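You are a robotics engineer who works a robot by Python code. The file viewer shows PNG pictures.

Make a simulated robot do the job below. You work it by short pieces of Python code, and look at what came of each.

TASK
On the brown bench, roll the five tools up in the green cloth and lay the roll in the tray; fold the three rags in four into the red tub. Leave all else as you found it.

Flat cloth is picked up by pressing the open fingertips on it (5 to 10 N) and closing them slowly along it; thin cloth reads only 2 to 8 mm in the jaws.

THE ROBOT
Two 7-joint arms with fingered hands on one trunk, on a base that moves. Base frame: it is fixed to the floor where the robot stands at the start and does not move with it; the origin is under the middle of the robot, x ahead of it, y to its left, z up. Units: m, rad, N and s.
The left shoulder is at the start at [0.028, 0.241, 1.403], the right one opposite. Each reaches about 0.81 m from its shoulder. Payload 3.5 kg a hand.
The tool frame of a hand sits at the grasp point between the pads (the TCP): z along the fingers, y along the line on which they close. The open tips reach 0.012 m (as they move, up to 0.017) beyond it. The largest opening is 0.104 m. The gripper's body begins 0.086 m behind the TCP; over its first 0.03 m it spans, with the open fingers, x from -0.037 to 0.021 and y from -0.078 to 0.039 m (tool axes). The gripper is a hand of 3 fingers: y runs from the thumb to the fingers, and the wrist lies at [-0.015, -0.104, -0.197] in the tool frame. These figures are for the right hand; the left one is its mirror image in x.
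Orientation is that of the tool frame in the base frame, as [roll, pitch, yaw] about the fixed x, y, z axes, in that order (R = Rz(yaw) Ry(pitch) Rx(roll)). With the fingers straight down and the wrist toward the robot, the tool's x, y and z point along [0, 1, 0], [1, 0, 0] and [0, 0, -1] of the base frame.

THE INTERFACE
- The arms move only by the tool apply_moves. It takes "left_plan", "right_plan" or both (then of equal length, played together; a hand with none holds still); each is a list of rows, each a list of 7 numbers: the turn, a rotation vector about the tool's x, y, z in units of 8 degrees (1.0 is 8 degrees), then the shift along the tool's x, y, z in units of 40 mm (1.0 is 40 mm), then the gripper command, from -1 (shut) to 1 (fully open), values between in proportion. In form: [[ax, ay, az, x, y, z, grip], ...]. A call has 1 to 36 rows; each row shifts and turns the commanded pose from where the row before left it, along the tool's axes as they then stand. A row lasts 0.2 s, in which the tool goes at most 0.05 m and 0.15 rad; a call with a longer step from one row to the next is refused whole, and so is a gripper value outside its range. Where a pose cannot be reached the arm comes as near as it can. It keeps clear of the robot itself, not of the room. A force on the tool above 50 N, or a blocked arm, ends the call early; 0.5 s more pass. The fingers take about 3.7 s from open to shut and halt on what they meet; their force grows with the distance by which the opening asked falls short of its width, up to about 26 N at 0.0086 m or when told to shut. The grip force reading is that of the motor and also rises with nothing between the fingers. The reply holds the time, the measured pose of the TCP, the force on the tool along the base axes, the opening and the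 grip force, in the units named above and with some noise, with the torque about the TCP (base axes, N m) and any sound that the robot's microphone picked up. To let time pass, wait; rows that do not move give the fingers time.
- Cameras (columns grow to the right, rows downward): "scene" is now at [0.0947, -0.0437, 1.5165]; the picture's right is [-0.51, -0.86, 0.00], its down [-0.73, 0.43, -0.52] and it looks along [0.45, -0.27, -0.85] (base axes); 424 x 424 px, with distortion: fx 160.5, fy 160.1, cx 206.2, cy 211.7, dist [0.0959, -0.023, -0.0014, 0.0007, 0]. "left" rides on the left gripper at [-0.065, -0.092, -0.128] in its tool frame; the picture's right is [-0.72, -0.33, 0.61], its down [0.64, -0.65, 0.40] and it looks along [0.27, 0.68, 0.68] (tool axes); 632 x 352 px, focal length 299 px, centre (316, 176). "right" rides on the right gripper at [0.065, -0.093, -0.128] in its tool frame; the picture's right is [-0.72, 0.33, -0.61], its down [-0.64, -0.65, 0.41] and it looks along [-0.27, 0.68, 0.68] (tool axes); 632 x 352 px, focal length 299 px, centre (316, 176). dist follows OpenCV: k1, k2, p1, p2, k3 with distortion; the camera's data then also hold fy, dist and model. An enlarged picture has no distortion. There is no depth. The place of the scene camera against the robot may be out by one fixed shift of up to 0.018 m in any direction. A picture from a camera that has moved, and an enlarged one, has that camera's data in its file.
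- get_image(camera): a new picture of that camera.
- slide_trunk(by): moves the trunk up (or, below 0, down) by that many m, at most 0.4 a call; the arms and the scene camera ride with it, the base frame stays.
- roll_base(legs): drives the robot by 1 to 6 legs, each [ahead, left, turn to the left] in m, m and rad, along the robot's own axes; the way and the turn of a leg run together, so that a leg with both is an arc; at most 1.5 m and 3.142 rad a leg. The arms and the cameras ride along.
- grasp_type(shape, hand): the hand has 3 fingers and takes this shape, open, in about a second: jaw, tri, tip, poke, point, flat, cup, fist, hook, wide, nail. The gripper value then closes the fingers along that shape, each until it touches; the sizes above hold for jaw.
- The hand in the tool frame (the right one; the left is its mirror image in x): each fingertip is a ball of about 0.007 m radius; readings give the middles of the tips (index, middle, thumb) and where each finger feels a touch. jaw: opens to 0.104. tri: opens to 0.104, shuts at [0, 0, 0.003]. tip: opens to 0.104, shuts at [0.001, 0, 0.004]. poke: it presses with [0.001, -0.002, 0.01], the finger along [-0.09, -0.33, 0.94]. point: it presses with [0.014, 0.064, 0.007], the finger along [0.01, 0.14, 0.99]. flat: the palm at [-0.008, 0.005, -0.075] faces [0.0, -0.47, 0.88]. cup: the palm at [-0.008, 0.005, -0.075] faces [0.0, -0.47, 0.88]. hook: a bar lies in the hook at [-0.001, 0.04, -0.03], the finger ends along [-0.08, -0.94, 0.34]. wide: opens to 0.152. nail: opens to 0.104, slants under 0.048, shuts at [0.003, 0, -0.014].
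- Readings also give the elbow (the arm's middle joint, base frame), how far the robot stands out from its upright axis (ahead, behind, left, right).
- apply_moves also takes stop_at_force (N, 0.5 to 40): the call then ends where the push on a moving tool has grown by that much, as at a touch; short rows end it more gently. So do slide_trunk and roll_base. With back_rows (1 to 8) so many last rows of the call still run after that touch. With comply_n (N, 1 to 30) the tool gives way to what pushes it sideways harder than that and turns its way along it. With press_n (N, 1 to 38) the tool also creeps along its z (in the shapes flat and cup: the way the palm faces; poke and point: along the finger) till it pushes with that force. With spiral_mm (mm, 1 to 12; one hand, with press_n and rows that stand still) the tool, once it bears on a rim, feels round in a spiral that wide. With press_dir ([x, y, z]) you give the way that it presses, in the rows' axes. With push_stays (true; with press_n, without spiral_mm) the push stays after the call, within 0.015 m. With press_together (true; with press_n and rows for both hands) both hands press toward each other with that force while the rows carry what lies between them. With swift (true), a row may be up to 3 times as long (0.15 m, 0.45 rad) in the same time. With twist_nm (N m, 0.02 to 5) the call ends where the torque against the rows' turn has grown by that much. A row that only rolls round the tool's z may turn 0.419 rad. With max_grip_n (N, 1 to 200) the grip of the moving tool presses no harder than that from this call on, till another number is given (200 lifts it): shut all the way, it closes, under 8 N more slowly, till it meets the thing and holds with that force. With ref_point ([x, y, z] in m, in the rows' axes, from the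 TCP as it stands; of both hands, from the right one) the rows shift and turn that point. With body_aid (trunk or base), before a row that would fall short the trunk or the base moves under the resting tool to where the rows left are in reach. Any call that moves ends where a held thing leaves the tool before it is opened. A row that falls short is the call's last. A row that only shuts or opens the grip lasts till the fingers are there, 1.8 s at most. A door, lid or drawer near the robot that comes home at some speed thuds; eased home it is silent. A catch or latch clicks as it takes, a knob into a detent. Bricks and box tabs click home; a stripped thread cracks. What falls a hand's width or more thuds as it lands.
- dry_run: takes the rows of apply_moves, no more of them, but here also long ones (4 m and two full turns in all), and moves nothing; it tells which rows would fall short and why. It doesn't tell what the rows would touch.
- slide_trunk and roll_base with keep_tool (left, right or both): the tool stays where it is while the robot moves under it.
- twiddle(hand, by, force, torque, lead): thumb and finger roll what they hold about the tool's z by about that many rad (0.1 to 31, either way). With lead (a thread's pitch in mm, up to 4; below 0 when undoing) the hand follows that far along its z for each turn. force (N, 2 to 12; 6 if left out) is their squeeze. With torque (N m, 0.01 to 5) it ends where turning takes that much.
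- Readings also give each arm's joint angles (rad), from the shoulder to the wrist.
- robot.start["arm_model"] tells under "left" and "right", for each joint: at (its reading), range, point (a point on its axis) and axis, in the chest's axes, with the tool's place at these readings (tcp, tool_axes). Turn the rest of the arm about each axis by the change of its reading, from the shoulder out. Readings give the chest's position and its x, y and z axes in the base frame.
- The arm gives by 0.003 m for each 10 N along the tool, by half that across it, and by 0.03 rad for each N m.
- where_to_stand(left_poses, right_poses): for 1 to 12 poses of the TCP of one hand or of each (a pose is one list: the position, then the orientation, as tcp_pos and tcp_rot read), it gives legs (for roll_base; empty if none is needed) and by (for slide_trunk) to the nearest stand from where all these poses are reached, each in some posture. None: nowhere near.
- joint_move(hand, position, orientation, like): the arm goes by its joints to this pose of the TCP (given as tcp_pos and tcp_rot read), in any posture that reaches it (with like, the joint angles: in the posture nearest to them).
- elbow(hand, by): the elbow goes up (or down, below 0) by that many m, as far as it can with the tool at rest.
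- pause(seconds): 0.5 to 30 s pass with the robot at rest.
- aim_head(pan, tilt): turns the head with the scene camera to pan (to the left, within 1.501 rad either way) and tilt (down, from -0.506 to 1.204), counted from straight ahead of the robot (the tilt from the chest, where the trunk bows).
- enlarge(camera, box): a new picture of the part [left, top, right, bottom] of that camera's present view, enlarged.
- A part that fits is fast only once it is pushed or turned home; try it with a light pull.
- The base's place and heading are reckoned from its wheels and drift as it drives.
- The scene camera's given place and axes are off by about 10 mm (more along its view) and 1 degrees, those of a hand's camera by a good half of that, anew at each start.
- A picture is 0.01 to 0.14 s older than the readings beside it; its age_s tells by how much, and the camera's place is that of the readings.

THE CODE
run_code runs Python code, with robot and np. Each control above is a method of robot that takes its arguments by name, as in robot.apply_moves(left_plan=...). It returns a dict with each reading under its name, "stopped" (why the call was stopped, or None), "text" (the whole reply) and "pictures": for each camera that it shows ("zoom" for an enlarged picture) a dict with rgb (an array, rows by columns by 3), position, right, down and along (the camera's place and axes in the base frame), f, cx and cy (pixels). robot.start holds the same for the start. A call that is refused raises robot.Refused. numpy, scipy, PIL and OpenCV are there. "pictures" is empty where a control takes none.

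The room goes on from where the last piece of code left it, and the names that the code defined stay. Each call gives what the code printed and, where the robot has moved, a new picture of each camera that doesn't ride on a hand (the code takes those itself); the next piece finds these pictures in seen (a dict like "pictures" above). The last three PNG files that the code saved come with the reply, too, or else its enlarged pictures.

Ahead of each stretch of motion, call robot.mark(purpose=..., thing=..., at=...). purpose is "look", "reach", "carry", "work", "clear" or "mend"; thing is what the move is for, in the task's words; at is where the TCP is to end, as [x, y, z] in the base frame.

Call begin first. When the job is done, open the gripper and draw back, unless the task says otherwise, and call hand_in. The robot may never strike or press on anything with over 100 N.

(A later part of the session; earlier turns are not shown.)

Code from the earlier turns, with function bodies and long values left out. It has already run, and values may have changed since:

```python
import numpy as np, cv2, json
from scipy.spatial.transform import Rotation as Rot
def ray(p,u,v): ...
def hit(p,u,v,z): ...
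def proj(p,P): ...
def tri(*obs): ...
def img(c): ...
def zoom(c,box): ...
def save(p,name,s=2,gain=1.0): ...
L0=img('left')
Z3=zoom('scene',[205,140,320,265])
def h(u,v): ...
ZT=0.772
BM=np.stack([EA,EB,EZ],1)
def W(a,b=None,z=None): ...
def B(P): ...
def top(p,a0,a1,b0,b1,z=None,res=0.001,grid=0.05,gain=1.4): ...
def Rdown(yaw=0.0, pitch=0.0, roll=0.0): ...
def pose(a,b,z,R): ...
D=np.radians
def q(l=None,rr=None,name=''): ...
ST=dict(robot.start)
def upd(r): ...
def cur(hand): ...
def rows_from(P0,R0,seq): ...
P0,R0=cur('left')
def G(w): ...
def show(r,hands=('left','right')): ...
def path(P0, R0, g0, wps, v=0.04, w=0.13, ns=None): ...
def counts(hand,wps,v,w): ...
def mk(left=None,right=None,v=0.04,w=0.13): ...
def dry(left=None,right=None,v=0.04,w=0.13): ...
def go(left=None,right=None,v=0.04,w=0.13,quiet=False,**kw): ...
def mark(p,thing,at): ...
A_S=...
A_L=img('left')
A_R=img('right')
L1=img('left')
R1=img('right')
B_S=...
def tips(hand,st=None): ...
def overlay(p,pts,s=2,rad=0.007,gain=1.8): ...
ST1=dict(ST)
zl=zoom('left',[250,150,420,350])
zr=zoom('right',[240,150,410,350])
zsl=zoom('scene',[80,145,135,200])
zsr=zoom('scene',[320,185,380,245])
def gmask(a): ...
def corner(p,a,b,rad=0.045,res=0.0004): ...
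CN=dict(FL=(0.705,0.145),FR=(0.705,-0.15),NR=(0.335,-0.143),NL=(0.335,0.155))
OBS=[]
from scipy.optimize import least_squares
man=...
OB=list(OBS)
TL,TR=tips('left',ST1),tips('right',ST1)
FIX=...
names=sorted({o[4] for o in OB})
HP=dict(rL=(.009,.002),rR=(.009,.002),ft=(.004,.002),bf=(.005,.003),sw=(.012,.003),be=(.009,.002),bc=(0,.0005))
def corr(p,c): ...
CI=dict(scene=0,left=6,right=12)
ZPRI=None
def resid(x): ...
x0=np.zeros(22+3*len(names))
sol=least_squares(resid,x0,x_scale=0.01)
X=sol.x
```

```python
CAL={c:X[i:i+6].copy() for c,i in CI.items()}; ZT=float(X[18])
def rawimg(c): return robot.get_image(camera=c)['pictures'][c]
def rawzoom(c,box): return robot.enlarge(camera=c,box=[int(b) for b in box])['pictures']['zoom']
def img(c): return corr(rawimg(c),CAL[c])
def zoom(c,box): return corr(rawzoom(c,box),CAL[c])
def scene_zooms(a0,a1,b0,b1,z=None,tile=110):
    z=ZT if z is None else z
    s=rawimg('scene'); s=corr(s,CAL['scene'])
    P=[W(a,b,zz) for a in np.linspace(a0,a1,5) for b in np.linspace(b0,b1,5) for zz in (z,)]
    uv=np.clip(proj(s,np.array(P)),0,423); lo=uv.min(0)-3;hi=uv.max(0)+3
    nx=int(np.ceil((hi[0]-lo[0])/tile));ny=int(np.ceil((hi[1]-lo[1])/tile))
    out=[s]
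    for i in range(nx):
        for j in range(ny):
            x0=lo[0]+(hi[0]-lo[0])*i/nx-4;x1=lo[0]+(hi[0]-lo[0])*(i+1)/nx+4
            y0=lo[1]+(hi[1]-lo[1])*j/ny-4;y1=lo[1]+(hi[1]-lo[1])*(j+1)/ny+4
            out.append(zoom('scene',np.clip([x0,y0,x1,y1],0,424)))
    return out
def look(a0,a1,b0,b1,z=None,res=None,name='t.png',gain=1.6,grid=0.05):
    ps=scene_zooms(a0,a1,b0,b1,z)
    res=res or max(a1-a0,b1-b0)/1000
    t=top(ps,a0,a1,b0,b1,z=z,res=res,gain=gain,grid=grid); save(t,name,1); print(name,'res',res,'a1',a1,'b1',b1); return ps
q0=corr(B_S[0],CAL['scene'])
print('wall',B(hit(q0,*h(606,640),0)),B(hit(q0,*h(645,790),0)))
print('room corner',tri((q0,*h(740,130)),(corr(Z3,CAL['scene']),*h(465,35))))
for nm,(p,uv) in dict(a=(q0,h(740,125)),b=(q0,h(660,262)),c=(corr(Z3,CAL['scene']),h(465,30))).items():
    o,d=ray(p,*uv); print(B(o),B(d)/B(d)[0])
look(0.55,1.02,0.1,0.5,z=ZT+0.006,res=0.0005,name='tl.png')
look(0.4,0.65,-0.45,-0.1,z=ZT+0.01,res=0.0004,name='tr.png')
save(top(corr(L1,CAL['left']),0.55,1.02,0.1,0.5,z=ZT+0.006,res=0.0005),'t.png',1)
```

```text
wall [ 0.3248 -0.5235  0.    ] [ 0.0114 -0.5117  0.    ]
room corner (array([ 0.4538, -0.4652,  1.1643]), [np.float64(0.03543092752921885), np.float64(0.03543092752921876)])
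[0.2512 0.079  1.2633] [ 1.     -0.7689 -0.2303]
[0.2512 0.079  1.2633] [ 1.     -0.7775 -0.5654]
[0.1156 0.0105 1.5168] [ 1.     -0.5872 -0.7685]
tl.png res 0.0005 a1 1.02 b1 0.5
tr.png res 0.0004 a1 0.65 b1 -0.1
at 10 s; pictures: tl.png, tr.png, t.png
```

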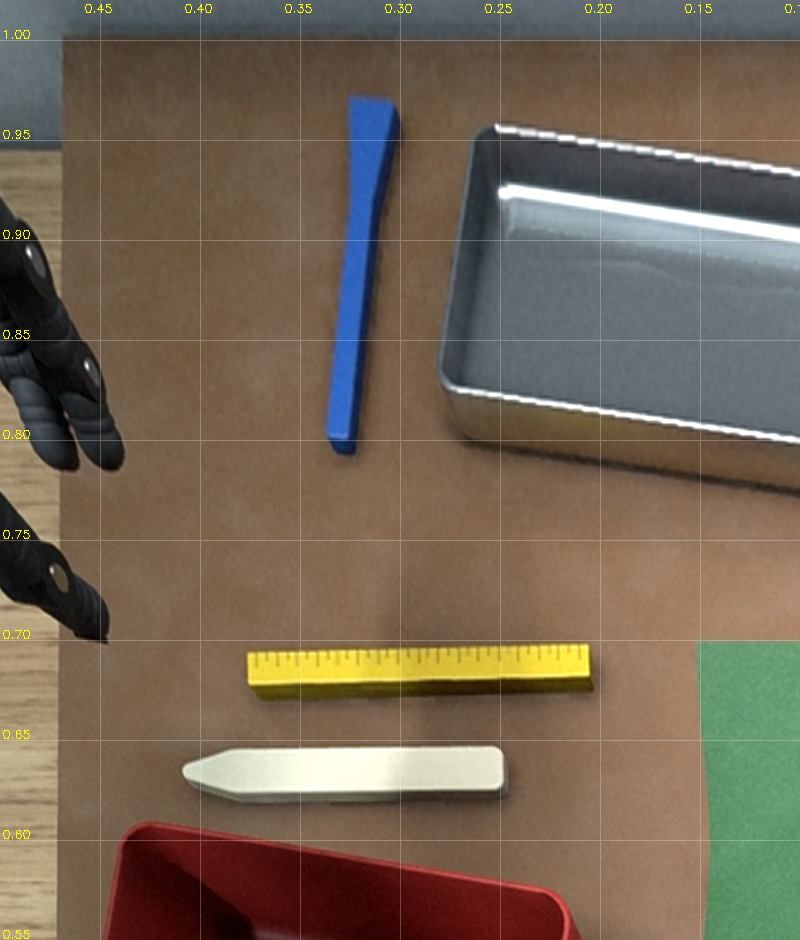

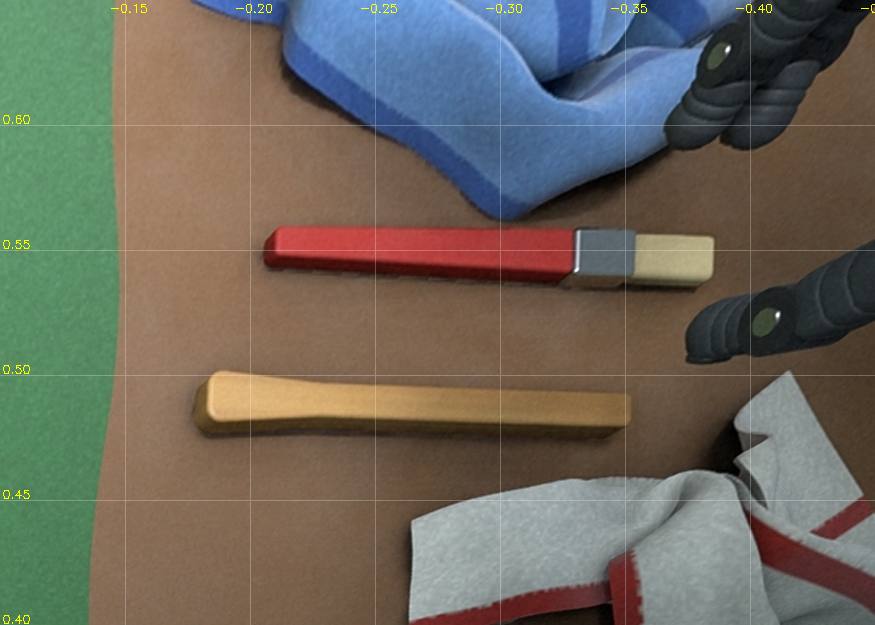

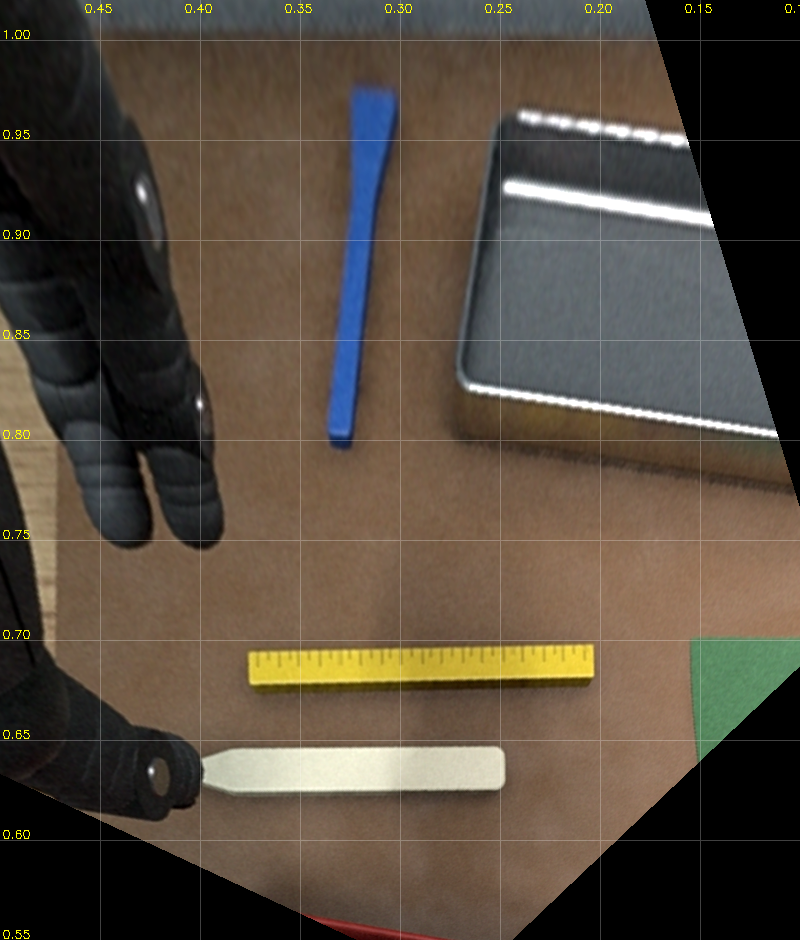

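```python
AM=robot.start['arm_model']
def fk(hand,q):
    m=AM[hand];T=np.eye(4);pts=[];axs=[]
    for i in range(7):
        p=np.array(m['point'][i]);ax=np.array(m['axis'][i]);ax=ax/np.linalg.norm(ax)
        pts.append(T[:3,:3]@p+T[:3,3]);axs.append(T[:3,:3]@ax)
        R=Rot.from_rotvec(ax*(q[i]-m['at'][i])).as_matrix();A=np.eye(4);A[:3,:3]=R;A[:3,3]=p-R@p;T=T@A
    return T[:3,:3]@np.array(m['tcp'])+T[:3,3],T[:3,:3]@np.array(m['tool_axes']).T,np.array(pts),np.array(axs)
def chest_now(): return B(ST['chest position']),BM.T@np.array(ST['chest axes']).T
def chest_at(a0,b0,hd,d):
    p=0.0233+0.618*d;Rz=Rot.from_euler('z',hd).as_matrix()
    return np.array([a0,b0,0])+Rz@np.array([0.36*np.sin(p),0,1.4033-d]),Rz@Rot.from_euler('y',p).as_matrix()
def ik(hand,P,R,ch=None,q0=None,tries=6):
    C,Rc=ch or chest_now();Pl=Rc.T@(np.array(P)-C);Rl=Rc.T@R;rg=np.array(AM[hand]['range'])+[0.06,-0.06]
    q0=np.array(ST[hand+'_joint angles'] if q0 is None else q0);best=None;rs=np.random.RandomState(0)
    for t in range(tries):
        q=np.clip(q0+(rs.randn(7)*0.7 if t else 0),rg[:,0]+1e-3,rg[:,1]-1e-3)
        def f(q):
            p,r,_,_=fk(hand,q);return np.r_[p-Pl,0.3*Rot.from_matrix(r@Rl.T).as_rotvec(),0.001*(q-q0)]
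        s=least_squares(f,q,bounds=(rg[:,0],rg[:,1]),max_nfev=60);e=np.linalg.norm(s.fun[:6])
        if best is None or e<best[0]-1e-4: best=(e,s.x)
        if e<5e-4: break
    _,_,pts,_=fk(hand,best[1])
    return round(best[0],4),best[1].round(2),(C+Rc@pts[3]).round(3),(C+Rc@pts[6]).round(3)
C,Rc=chest_now()
for hd in('left','right'):
    p,r,pts,_=fk(hd,ST[hd+'_joint angles']);print(C+Rc@p,cur(hd)[0],C+Rc@pts[3])
o,d=ray(q0,*h(383,690));print('apex',[B(o+d*(z-o[2])/d[2]) for z in(0.78,0.5)])
def Ry(deg): return Rot.from_euler('y',D(deg)).as_matrix()
def Rz(deg): return Rot.from_euler('z',D(deg)).as_matrix()
def Rx(deg): return Rot.from_euler('x',D(deg)).as_matrix()
RD=Rdown()
for st in [(0.10,0.11,D(-15),0.26),(0.10,0.11,D(-22),0.26),(0.10,0.11,D(-22),0.32),(0.10,0.11,D(-30),0.26)]:
    ch=chest_at(*st);print(st)
    for t in(25,35,42): print(' blue',t,ik('left',[0.88,0.322,ZT+0.01],Rz(-5)@Ry(-t)@Rz(-90)@RD,ch))
    print(' put',ik('left',[0.595,0.0,ZT+0.03],Rz(-90)@Ry(-35)@Rz(-90)@RD,ch))
    print(' put2',ik('left',[0.595,0.0,ZT+0.03],Rz(90)@Ry(-35)@Rz(-90)@RD,ch))
    print(' folder',ik('left',[0.635,0.32,ZT+0.01],RD,ch),' \n stick',ik('right',[0.49,-0.26,ZT+0.01],RD,ch),'\n rput',ik('right',[0.595,0.0,ZT+0.01],RD,ch))
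save(zoom('scene',[130,300,290,424]),'z1.png',2,1.8)
```

```text
[0.6106 0.3474 0.9309] [0.6105 0.3474 0.9308] [0.3093 0.4962 0.9784]
[ 0.473  -0.2533  0.9311] [ 0.473  -0.2537  0.9314] [ 0.1955 -0.413   0.9618]
apex [array([0.2364, 0.1075, 0.78  ]), array([0.2279, 0.124 , 0.5   ])]
(0.1, 0.11, np.float64(-0.2617993877991494), 0.26)
 blue 25 (np.float64(0.0205), array([ 1.38,  0.5 , -0.78,  0.2 ,  1.7 , -1.16, -2.15]), array([0.531, 0.375, 1.057]), array([0.813, 0.392, 0.942]))
 blue 35 (np.float64(0.0006), array([ 1.28,  0.46, -0.09,  0.25,  1.16, -1.15, -2.31]), array([0.525, 0.381, 1.041]), array([0.81 , 0.399, 0.927]))
 blue 42 (np.float64(0.0001), array([ 1.06,  0.57, -0.33,  0.63,  1.49, -1.03, -2.22]), array([0.493, 0.414, 0.994]), array([0.795, 0.401, 0.917]))
 put (np.float64(0.0), array([ 1.03,  0.11, -0.61,  1.07,  1.39, -1.84, -2.42]), array([0.482, 0.275, 0.957]), array([0.666, 0.076, 0.947]))
 put2 (np.float64(0.0), array([ 1.46, -0.17, -1.75,  1.19,  0.71, -1.95,  1.42]), array([0.493, 0.171, 1.05 ]), array([ 0.524, -0.076,  0.947]))
 folder (np.float64(0.0), array([ 0.22,  0.89, -0.25,  2.17,  0.4 , -1.37,  0.87]), array([0.338, 0.533, 0.945]), array([0.564, 0.335, 0.946]))  
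 stick (np.float64(0.0), array([ 0.31,  0.7 , -0.27,  2.13,  0.57, -1.32,  0.31]), array([ 0.126, -0.342,  0.91 ]), array([ 0.419, -0.275,  0.946])) 
 rput (np.float64(0.0), array([ 0.71,  0.03, -0.84,  1.73,  0.05, -1.52,  0.63]), array([ 0.286, -0.177,  0.888]), array([ 0.524, -0.015,  0.946]))
(0.1, 0.11, np.float64(-0.3839724354387525), 0.26)
 blue 25 (np.float64(0.0047), array([ 1.33,  0.66, -0.74,  0.21,  1.75, -1.21, -2.18]), array([0.552, 0.369, 1.055]), array([0.83 , 0.396, 0.939]))
 blue 35 (np.float64(0.0), array([ 0.96,  0.68, -0.12,  0.7 ,  1.35, -1.18, -2.09]), array([0.512, 0.405, 0.991]), array([0.811, 0.4  , 0.927]))
 blue 42 (np.float64(0.0002), array([ 0.88,  0.86, -0.51,  0.86,  1.8 , -0.9 , -2.14]), array([0.493, 0.447, 0.997]), array([0.795, 0.401, 0.917]))
 put (np.float64(0.0001), array([ 0.99,  0.38, -0.72,  1.28,  1.61, -1.7 , -2.32]), array([0.51 , 0.305, 0.956]), array([0.666, 0.076, 0.947]))
 put2 (np.float64(0.0), array([ 0.67, -0.34, -0.62,  1.38, -0.89, -1.95,  0.51]), array([0.366, 0.137, 0.904]), array([ 0.524, -0.076,  0.947]))
 folder (np.float64(0.0), array([-0.1 ,  0.82,  0.11,  2.25,  0.39, -1.37,  0.79]), array([0.326, 0.518, 0.936]), array([0.564, 0.335, 0.946]))  
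 stick (np.float64(0.0), array([ 0.48,  0.57, -0.42,  2.02,  0.54, -1.36,  0.24]), array([ 0.126, -0.324,  0.898]), array([ 0.419, -0.275,  0.946])) 
 rput (np.float64(0.0), array([ 0.76, -0.09, -0.9 ,  1.59,  0.06, -1.46,  0.58]), array([ 0.272, -0.164,  0.899]), array([ 0.524, -0.015,  0.946]))
(0.1, 0.11, np.float64(-0.3839724354387525), 0.32)
 blue 25 (np.float64(0.0), array([ 1.15,  0.71, -0.13,  0.7 ,  1.22, -1.43, -1.87]), array([0.542, 0.399, 0.964]), array([0.835, 0.398, 0.938]))
 blue 35 (np.float64(0.0001), array([ 0.93,  0.78, -0.11,  0.98,  1.37, -1.26, -1.87]), array([0.51 , 0.43 , 0.933]), array([0.811, 0.4  , 0.927]))
 blue 42 (np.float64(0.0), array([ 0.8 ,  0.81, -0.08,  1.11,  1.43, -1.14, -1.91]), array([0.491, 0.445, 0.919]), array([0.795, 0.401, 0.917]))
 put (np.float64(0.0), array([ 1.07,  0.43, -0.68,  1.46,  1.69, -1.75, -2.14]), array([0.531, 0.312, 0.908]), array([0.666, 0.076, 0.947]))
 put2 (np.float64(0.0), array([ 1.82, -0.01, -1.92,  1.53,  1.15, -1.95,  1.69]), array([0.55 , 0.156, 1.077]), array([ 0.524, -0.076,  0.947]))
 folder (np.float64(0.0), array([ 0.04,  0.66,  0.31,  2.39,  0.46, -1.67,  0.59]), array([0.339, 0.479, 0.845]), array([0.564, 0.335, 0.946]))  
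 stick (np.float64(0.0), array([ 0.6 ,  0.59, -0.38,  2.17,  0.62, -1.55,  0.31]), array([ 0.152, -0.343,  0.851]), array([ 0.419, -0.275,  0.946])) 
 rput (np.float64(0.0002), array([ 0.99, -0.03, -1.02,  1.72,  0.24, -1.63,  0.76]), array([ 0.318, -0.202,  0.874]), array([ 0.524, -0.015,  0.946]))
(0.1, 0.11, np.float64(-0.5235987755982988), 0.26)
 blue 25 (np.float64(0.0001), array([ 0.95,  0.81,  0.01,  0.59,  1.29, -1.35, -2.03]), array([0.546, 0.383, 1.009]), array([0.835, 0.398, 0.938]))
 blue 35 (np.float64(0.0), array([ 0.67,  0.82,  0.14,  0.89,  1.38, -1.22, -2.03]), array([0.51 , 0.408, 0.973]), array([0.811, 0.4  , 0.927]))
 blue 42 (np.float64(0.0001), array([ 0.54,  0.81,  0.19,  1.  ,  1.45, -1.1 , -2.1 ]), array([0.49 , 0.419, 0.958]), array([0.795, 0.401, 0.917]))
 put (np.float64(0.0), array([ 0.85,  0.58, -0.61,  1.47,  1.66, -1.66, -2.25]), array([0.525, 0.317, 0.948]), array([0.666, 0.076, 0.947]))
 put2 (np.float64(0.0), array([ 0.57, -0.29, -0.47,  1.56, -1.01, -1.95,  0.41]), array([0.358, 0.125, 0.884]), array([ 0.524, -0.076,  0.947]))
 folder (np.float64(0.0), array([ 0.62,  1.73, -1.18,  2.32,  0.31, -0.92,  1.8 ]), array([0.446, 0.537, 1.164]), array([0.564, 0.335, 0.946]))  
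 stick (np.float64(0.0), array([ 0.62,  0.41, -0.55,  1.88,  0.52, -1.37,  0.16]), array([ 0.124, -0.303,  0.894]), array([ 0.419, -0.275,  0.946])) 
 rput (np.float64(0.0), array([ 0.8 , -0.24, -0.96,  1.41,  0.06, -1.38,  0.53]), array([ 0.256, -0.148,  0.914]), array([ 0.524, -0.015,  0.946]))
at 10 s; pictures: z1.png
```

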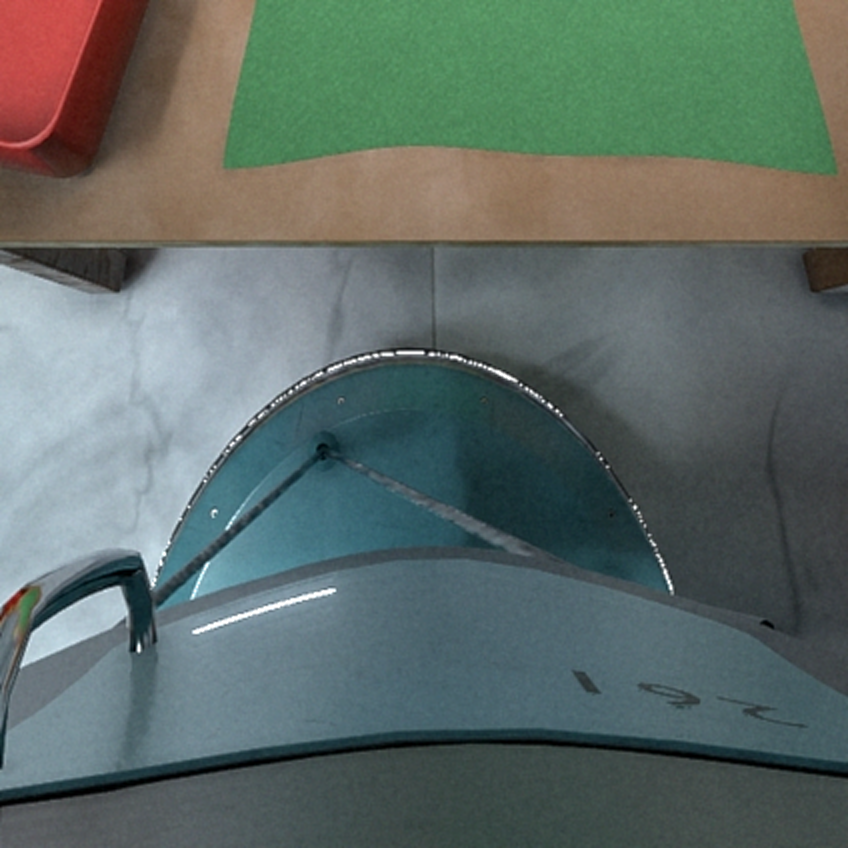

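```python
mark('reach','the five tools',cur('left')[0])
r=upd(robot.roll_base(legs=[[0.044,0.054,D(-22)]],keep_tool='both')); show(r); print(r['robot x, y, heading'],r['stands out'],r['left_joint angles'],r['right_joint angles'])
look(0.3,1.02,-0.5,0.5,z=ZT+0.005,res=0.001)
L2=img('left');R2=img('right')
save(top(L2,0.55,1.02,0.1,0.5,z=ZT+0.006,res=0.0005),'tl.png',1)
save(top(R2,0.4,0.75,-0.45,-0.1,z=ZT+0.01,res=0.0004),'tr.png',1)
```

```text
left P [0.6095 0.3488 0.93  ] z [ 0.01 -0.   -1.  ] y [1.   0.01 0.01] w 0.0452 gf 0.1 F [ 0.4 -0.6  0. ] elb [0.351 0.544 0.975]
right P [ 0.4745 -0.2531  0.9307] z [-0. -0. -1.] y [ 1.  0. -0.] w 0.0452 gf 0.1 F [-0.1 -0.6 -0.2] elb [ 0.178 -0.37   0.952]
t 13.7 chest [0.1664 0.0847 1.1432]
[0.14, 0.0559, -0.799] [0.54, 0.24, 0.57, 0.49] [-0.061, 0.953, 0.529, 2.498, 0.799, -1.745, 0.785] [0.777, 0.667, -0.391, 2.262, 0.805, -1.733, 0.445]
t.png res 0.001 a1 1.02 b1 0.5
at 14 s; pictures: scene, t.png, tl.png, tr.png
```

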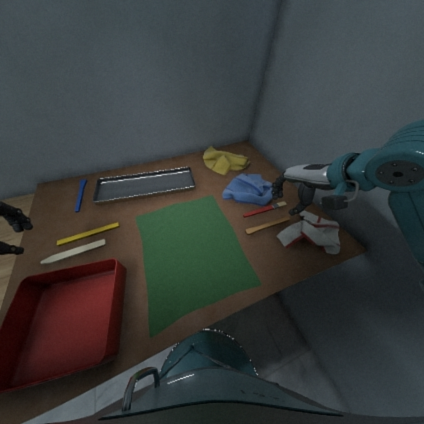

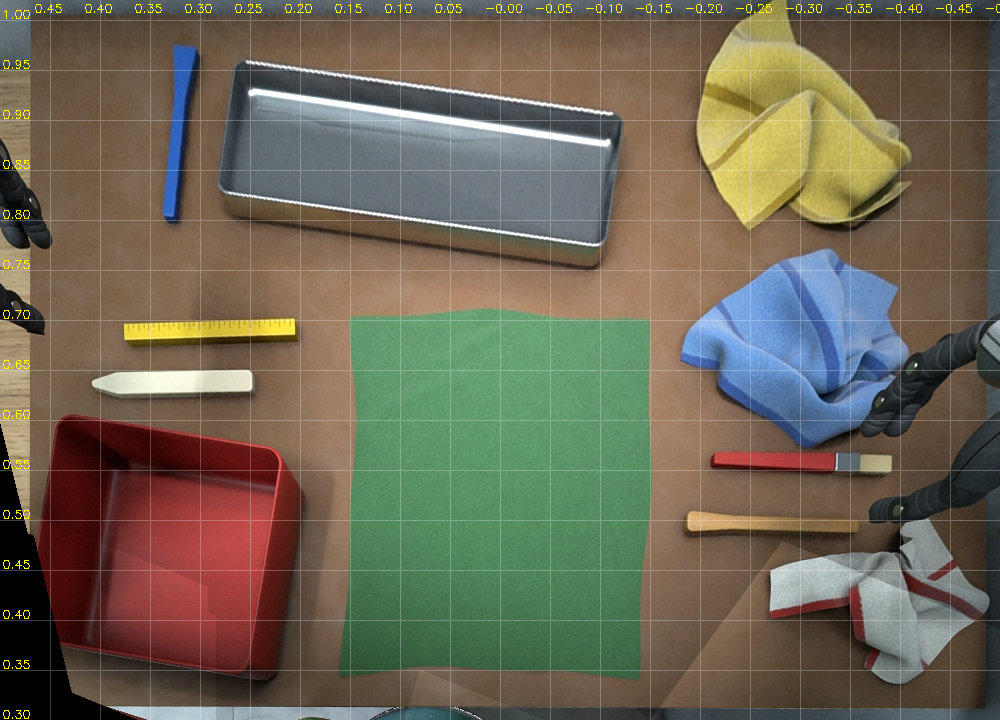

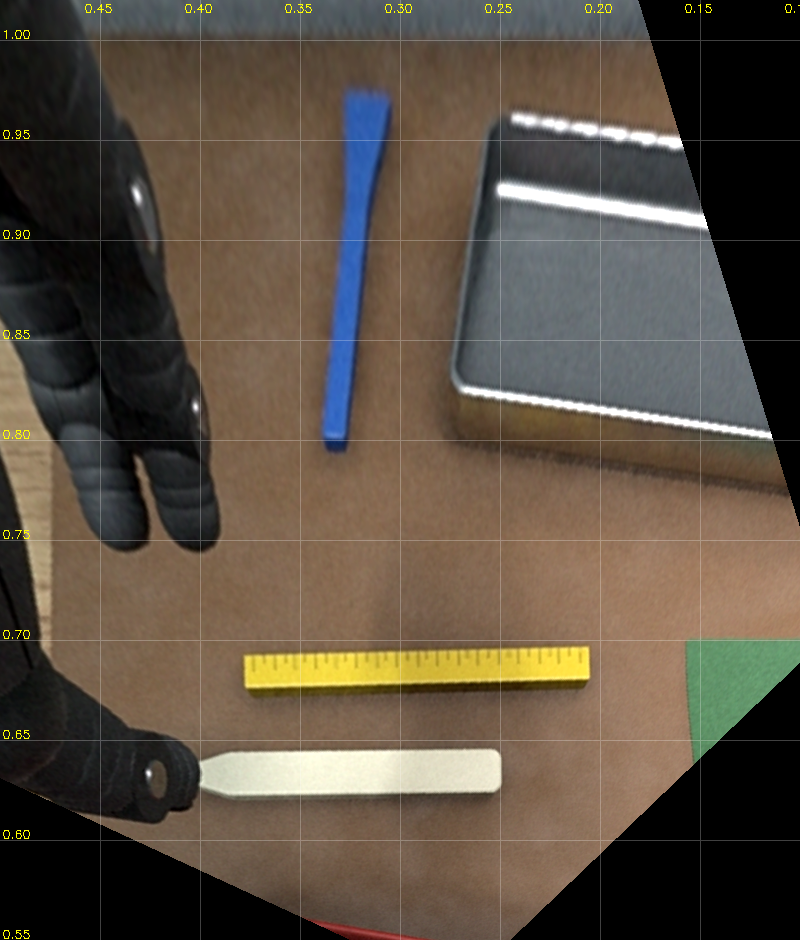

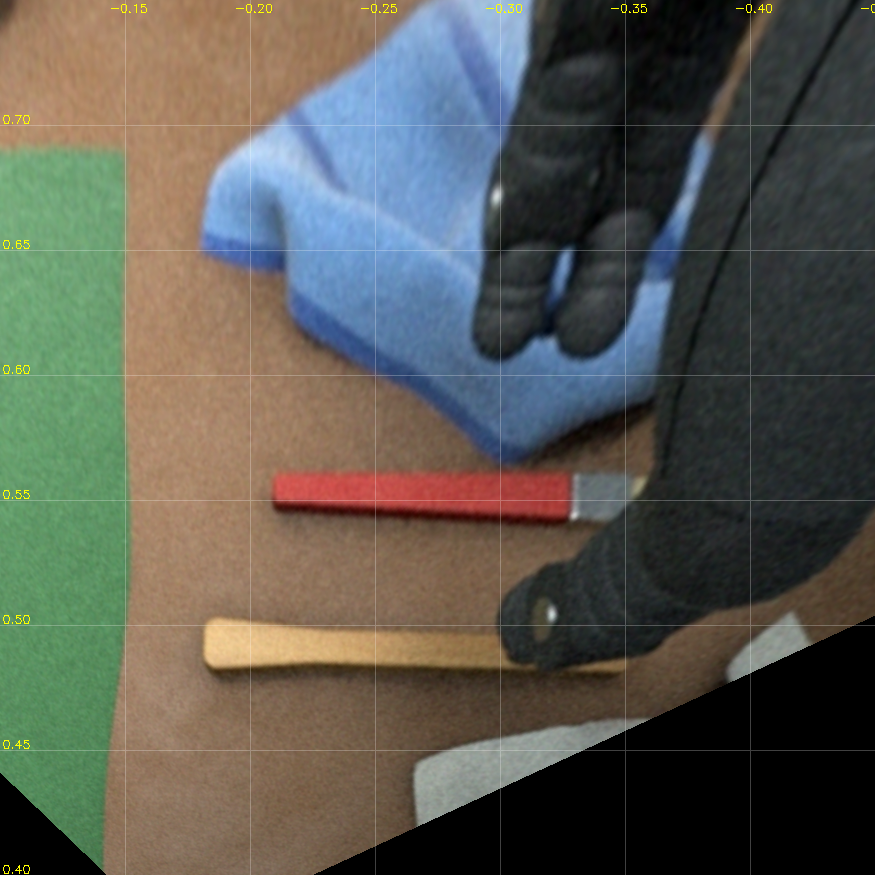

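```python
Lw=[([0.6335,0.321,0.86],RD,G(0.040)),([0.6335,0.321,0.812],RD,None,2),([0.6335,0.321,0.800],RD,None,2)]
Rw=[([0.4905,-0.252,0.86],Rz(-2)@RD,G(0.036)),([0.4905,-0.252,0.812],None,None,2),([0.4905,-0.252,0.800],None,None,2)]
if dry(Lw,Rw):
    mark('reach','bone folder and wooden tool',[0.6335,0.321,0.794])
    r=go(Lw,Rw)
    r=go([(None,None,None,3)],[(None,None,None,3)],press_n=3)
    print(r['left_fingertips'],r['right_fingertips'])
    save(np.vstack([img('left')['rgb'],img('right')['rgb']]),'z1.png',2,1.3)
```

```text
n 6 every row is in reach
NOTE ["left joints allow a turn about the tool's z of: [4.014, -4.014]", "right joints allow a turn about the tool's z of: [1.571, -3.491]"]
left P [0.6331 0.3211 0.8002] z [-0. -0. -1.] y [ 1.  0. -0.] w 0.0407 gf 0.0 F [ 0.  -0.3  0.3] elb [0.328 0.522 0.939]
right P [ 0.4904 -0.2523  0.8003] z [-0. -0. -1.] y [ 1.   -0.04 -0.  ] w 0.0369 gf 0.0 F [-0.5 -0.6  1. ] elb [ 0.132 -0.342  0.911]
t 15.2 chest [0.1661 0.085  1.1432]
wall 1.0
NOTE ['left_mean force: [-0.1, -0.59, 0.25]', 'right_mean force: [-0.49, 0.11, 0.85]', "left joints allow a turn about the tool's z of: [4.014, -4.014]", "right joints allow a turn about the tool's z of: [1.571, -3.491]"]
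left P [0.633  0.3211 0.7963] z [-0. -0. -1.] y [ 1.  0. -0.] w 0.0407 gf 0.1 F [ 0.3 -0.5  0.4] elb [0.327 0.522 0.938]
right P [ 0.4904 -0.2524  0.7984] z [-0. -0. -1.] y [ 1.   -0.04 -0.  ] w 0.0369 gf 0.0 F [-0.8  0.5  0.4] elb [ 0.131 -0.341  0.911]
t 16.2 chest [0.1662 0.085  1.1432]
wall 0.7
[[-0.0061, 0.0272, 0.0034], [0.0123, 0.0267, 0.0046], [-0.0009, -0.0278, 0.0037]] [[0.006, 0.0245, 0.0038], [-0.0113, 0.0245, 0.0035], [-0.0002, -0.0256, 0.0032]]
at 16 s; pictures: scene, z1.png
```

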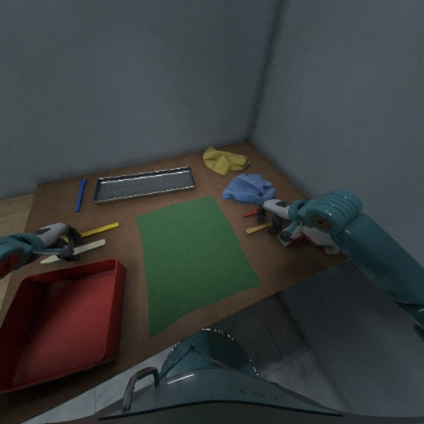

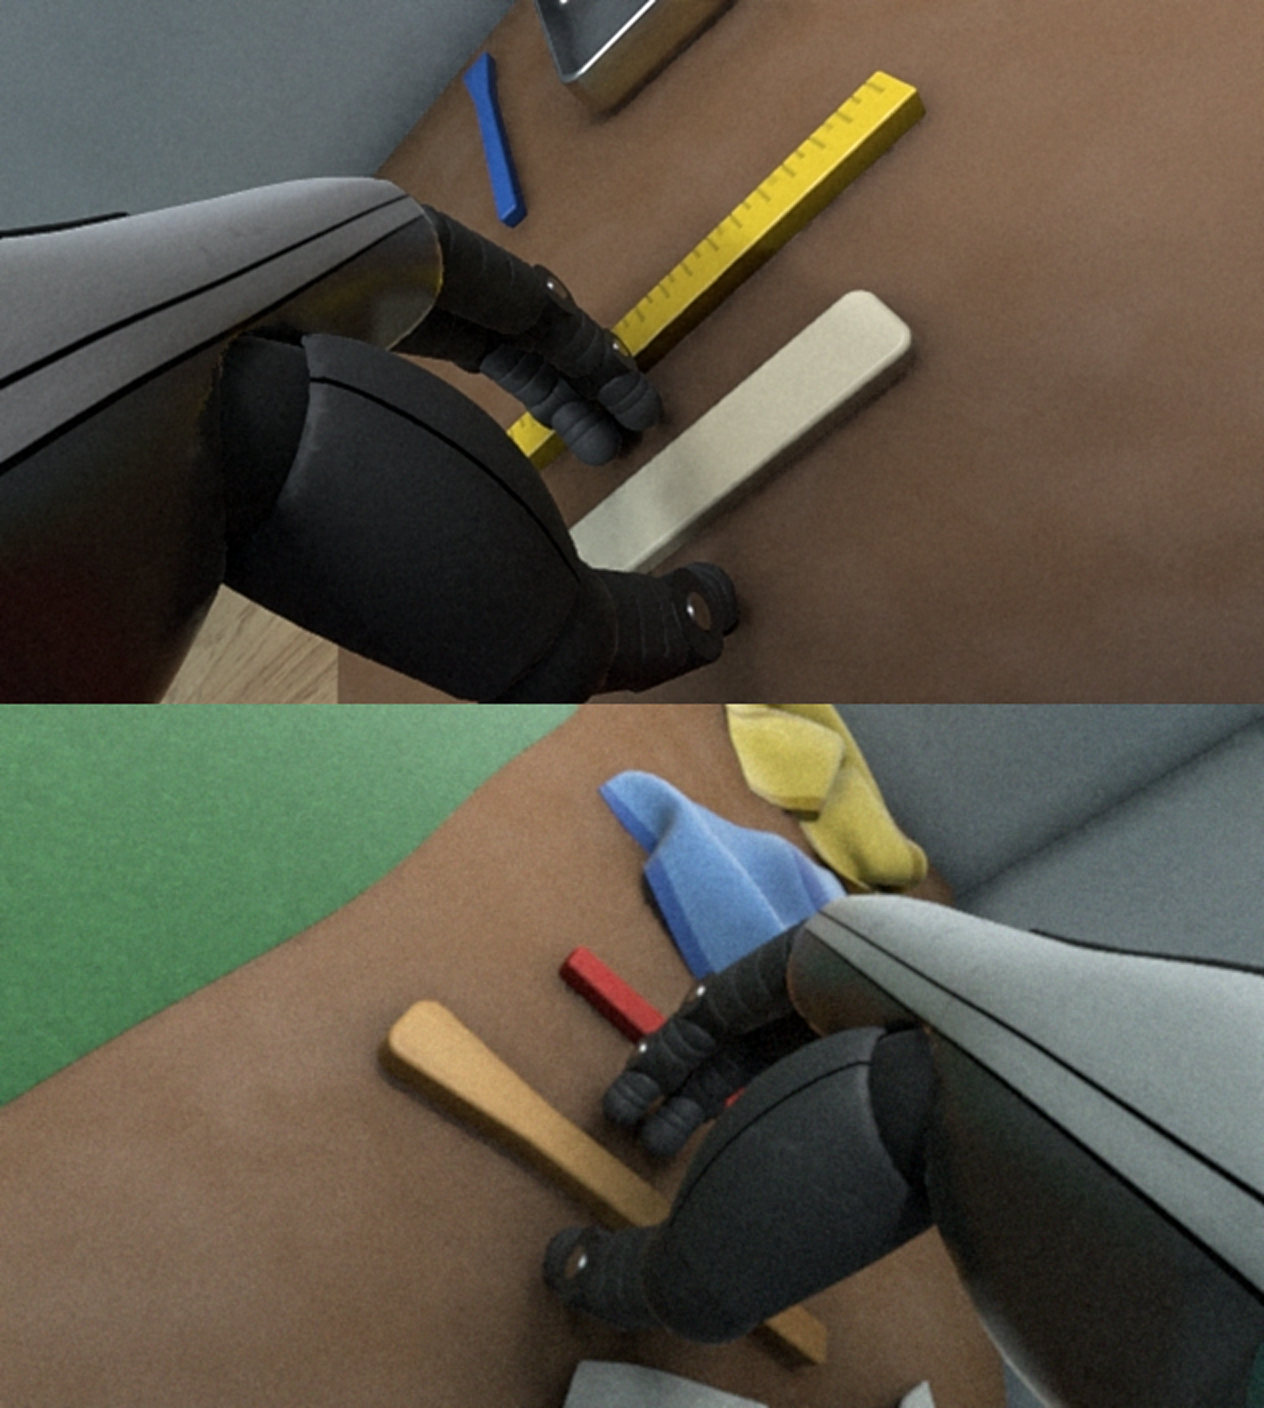

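```python
r=go([([0.6335,0.321,0.7945],RD,None,1),(None,None,None,5)],[([0.4905,-0.252,0.7945],None,None,1),(None,None,None,5)],press_n=3)
print(r['left_fingertips'],r['right_fingertips']); print(r['text'])
```

```text
NOTE ['left_mean force: [0.02, -0.55, 2.84]', 'left_touch: [-, -, [-0.0037, -0.0319, 0.012]]', 'right_mean force: [-0.61, 0.01, 1.71]', 'right_touch: [[0.01, 0.0264, 0.0125], -, -]', "left joints allow a turn about the tool's z of: [4.014, -0.873]", "right joints allow a turn about the tool's z of: [1.571, -3.491]"]
left P [0.6341 0.3203 0.7935] z [ 0.01 -0.01 -1.  ] y [ 1.   -0.01  0.01] w 0.0384 gf 0.1 F [ 0.6 -0.8  3.5] elb [0.325 0.521 0.938]
right P [ 0.4907 -0.2515  0.7925] z [-0. -0. -1.] y [ 1.   -0.04 -0.  ] w 0.0357 gf 0.0 F [-1.1 -0.4  3.5] elb [ 0.13  -0.34   0.909]
t 18.0 chest [0.1658 0.0849 1.1432]
wall 1.2
[[-0.0061, 0.0272, 0.0034], [0.0123, 0.0267, 0.0046], [-0.0006, -0.0284, 0.0033]] [[0.006, 0.0245, 0.0038], [-0.0116, 0.0249, 0.0043], [0.0001, -0.0262, 0.0028]]
clock: 18.0
left_tcp_pos: [0.7097, 0.0325, 0.7935]
left_tcp_rot: [3.136, 0.005, 1.143]
left_ft_force: [0.2, -1.0, 3.5]
left_mean force: [0.02, -0.55, 2.84]
left_torque: [0.1, 0.13, 0.05]
left_gripper_width: 0.0384
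left_grasp_force: 0.1
left_shape: jaw
left_fingertips: [[-0.0061, 0.0272, 0.0034], [0.0123, 0.0267, 0.0046], [-0.0006, -0.0284, 0.0033]]
left_touch: [-, -, [-0.0037, -0.0319, 0.012]]
left_joint angles: [-0.113, 0.824, 0.115, 2.265, 0.396, -1.363, 0.798]
left_elbow: [0.51, 0.342, 0.938]
right_tcp_pos: [0.3446, -0.4304, 0.7925]
right_tcp_rot: [-3.14, 0.003, 1.112]
right_ft_force: [-1.2, 0.1, 3.5]
right_mean force: [-0.61, 0.01, 1.71]
right_torque: [-0.04, -0.18, 0.01]
right_gripper_width: 0.0357
right_grasp_force: 0.0
right_shape: jaw
right_fingertips: [[0.006, 0.0245, 0.0038], [-0.0116, 0.0249, 0.0043], [0.0001, -0.0262, 0.0028]]
right_touch: [[0.01, 0.0264, 0.0125], -, -]
right_joint angles: [0.503, 0.635, -0.515, 2.068, 0.517, -1.344, 0.384]
right_elbow: [-0.021, -0.363, 0.909]
left joints allow a turn about the tool's z of: [4.014, -0.873]
right joints allow a turn about the tool's z of: [1.571, -3.491]
trunk travel left (down, up): [-0.237, 0.517]
robot x, y, heading: [0.14, 0.056, -0.799]
stands out: [0.56, 0.24, 0.54, 0.48]
chest position: [0.186, 0.0096, 1.1432]
chest axes: [[0.6864, -0.7039, -0.1829], [0.7159, 0.6982, 0.0001], [0.1276, -0.131, 0.9831]]
head pan, tilt: [-0.002, 0.92]
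at 18 s; pictures: scene
```

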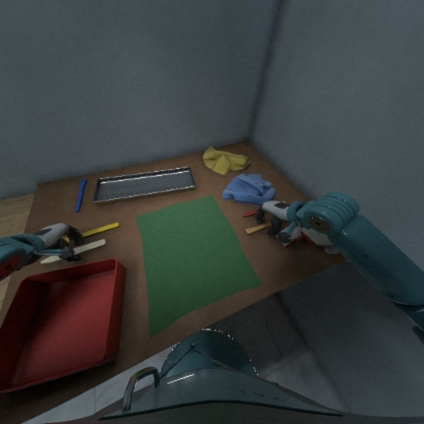

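```python
ZPRI=0.7808
sol=least_squares(resid,X,x_scale=0.01);X=sol.x;CAL={c:X[i:i+6].copy() for c,i in CI.items()}; ZT=0.7808
mark('reach','bone folder and wooden tool',[0.6335,0.321,0.794])
r=go([(None,RD,-1,1)],[(None,None,-1,1)],press_n=2,max_grip_n=12)
print(r['left_fingertips'],r['right_fingertips'])
if ST['left_gripper_width']>0.012 and ST['right_gripper_width']>0.007:
    mark('carry','bone folder',[0.60,0.01,0.80])
    PL,_=cur('left');PR,_=cur('right')
    r=go([(PL+[0,0,0.016],None,None,2),(PL+[0,-0.01,0.06],None,None,2)],[(PR+[0,0,0.016],None,None,2),(PR+[0.01,0,0.06],None,None,2)])
save(np.vstack([img('left')['rgb'],img('right')['rgb']]),'z1.png',2,1.3)
```

```text
NOTE ['left_touch: [[-0.0103, 0.0198, 0.0121], -, -]', 'right_touch: [[0.01, 0.0166, 0.013], -, -]', "left joints allow a turn about the tool's z of: [4.014, -0.873]", "right joints allow a turn about the tool's z of: [1.571, -3.491]"]
left P [0.6343 0.3212 0.7933] z [ 0.    0.01 -1.  ] y [1. 0. 0.] w 0.0251 gf 0.0 F [ 1.3 -0.3  2.8] elb [0.327 0.52  0.937]
right P [ 0.4914 -0.2515  0.7932] z [ 0. -0. -1.] y [ 1.   -0.04  0.  ] w 0.016 gf 0.1 F [0.4 0.1 4.2] elb [ 0.13  -0.34   0.909]
t 18.7 chest [0.166  0.0851 1.1432]
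wall 0.7
[[-0.0064, 0.0184, 0.0037], [0.0115, 0.0191, 0.0041], [0.0002, -0.02, 0.0028]] [[0.0065, 0.0158, 0.005], [-0.0106, 0.0159, 0.0043], [-0.0007, -0.0186, 0.0038]]
NOTE ['left_touch: [[-0.0064, 0.0106, 0.0035], [0.0107, 0.01, 0.0041], [-0.0014, -0.0128, 0.0035]]', 'right_touch: [[0.0065, 0.0082, 0.005], [-0.0114, 0.0083, 0.004], [-0.0001, -0.0104, 0.0032]]', "left joints allow a turn about the tool's z of: [4.014, -0.524]", "right joints allow a turn about the tool's z of: [0.873, -3.491]"]
left P [0.6338 0.3114 0.8524] z [-0.    0.01 -1.  ] y [ 1.  0. -0.] w 0.0182 gf 12.1 F [-0.1 -0.5 -0.7] elb [0.358 0.521 0.949]
right P [ 0.5004 -0.2512  0.8517] z [-0. -0. -1.] y [ 1.   -0.04 -0.  ] w 0.0118 gf 12.1 F [-0.7 -0.6 -0.8] elb [ 0.162 -0.348  0.924]
t 20.1 chest [0.1662 0.085  1.1432]
wall 1.4
at 20 s; pictures: scene, z1.png
```

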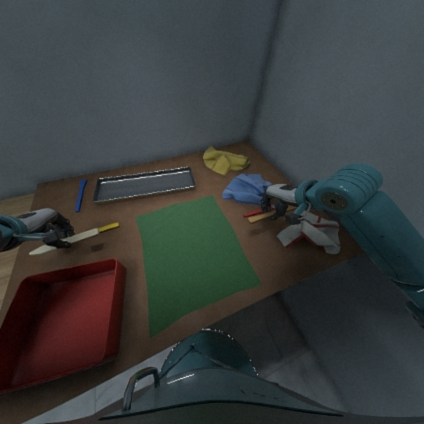

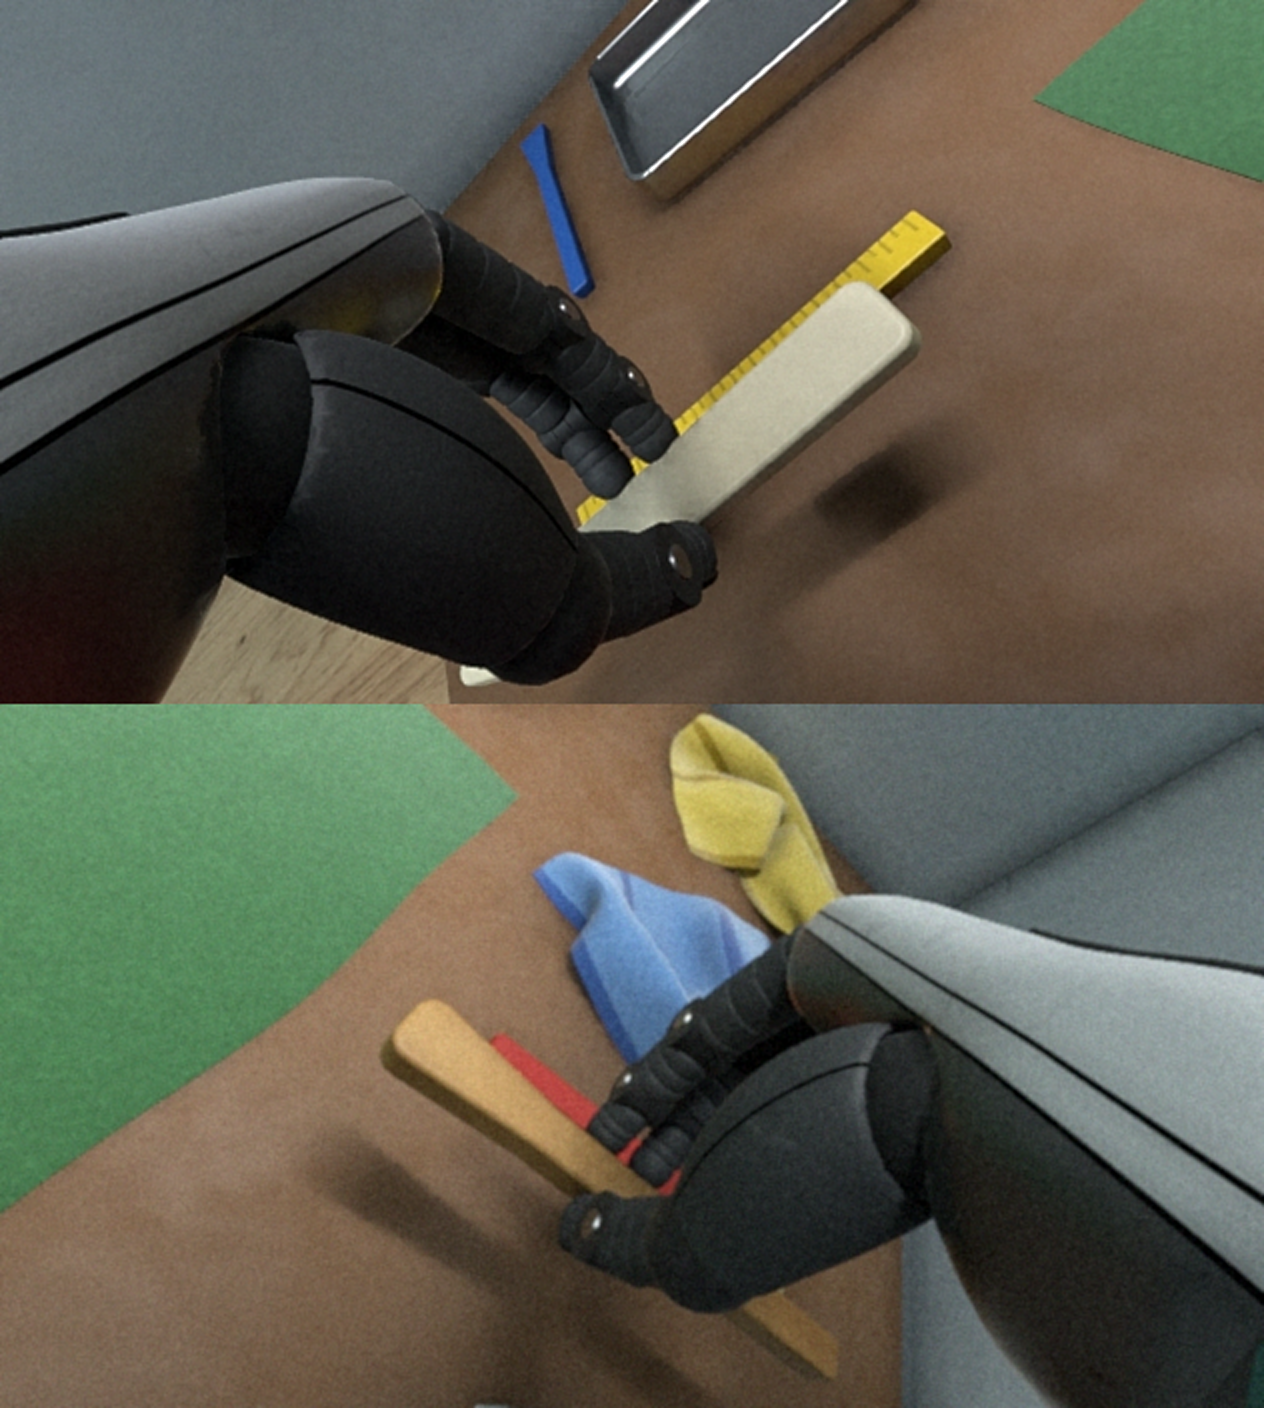

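```python
Lw=[([0.625,0.16,0.855],RD,None),([0.607,0.02,0.83],RD,None),([0.605,-0.007,0.806],RD,None,2),([0.605,-0.007,0.797],RD,None,2)]
if dry(Lw):
    mark('carry','bone folder',[0.605,-0.007,0.797])
    r=go(Lw)
    mark('clear','bone folder',[0.61,0.0,0.83])
    r=go([(None,None,G(0.030),3)])
save(np.vstack([img('left')['rgb'],img('right')['rgb']]),'z1.png',2,1.3)
```

```text
n 12 every row is in reach
NOTE ['left_touch: [[-0.006, 0.01, 0.0038], [0.0108, 0.0102, 0.0041], [-0.0012, -0.0125, 0.0037]]', 'right_touch: [[0.0059, 0.0077, 0.005], [-0.0113, 0.0081, 0.0037], [-0.0006, -0.0102, 0.0028]]', "left joints allow a turn about the tool's z of: [4.363, -0.175]", 'the left forearm leant on something, up to 57 N', 'hardest press of base, trunk or arm so far: 56 N', 'stops so far: 1', 'stopped in row 7 (left hand): the arm was blocked (forearm on something outside); the commanded pose is now the measured one']
STOPPED stopped in row 7 (left hand): the arm was blocked (forearm on something outside); the commanded pose is now the measured one
left P [0.6255 0.1349 0.8535] z [ 0.01  0.   -1.  ] y [1.   0.   0.01] w 0.0182 gf 12.3 F [ 0.1 -0.3 -0.6] elb [0.451 0.38  0.907]
t 22.6 chest [0.1658 0.0849 1.143 ]
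wall 5.5
NOTE ['left_mean force: [0.32, -0.4, -0.07]', 'right_mean force: [-0.53, -0.23, -0.06]', 'right_touch: [[0.0052, 0.0075, 0.0054], [-0.0109, 0.0077, 0.0033], [0.0002, -0.0106, 0.0027]]', "left joints allow a turn about the tool's z of: [4.363, -0.175]", 'hardest press of base, trunk or arm so far: 56 N', 'stops so far: 1']
left P [0.626  0.1349 0.8535] z [ 0.01  0.   -1.  ] y [1.   0.   0.01] w 0.0296 gf 0.1 F [ 0.1 -0.4  0.2] elb [0.451 0.38  0.907]
t 24.1 chest [0.1662 0.085  1.1433]
wall 2.6
at 24 s; hardest press of base, trunk or arm so far: 56 N; pictures: scene, z1.png
```

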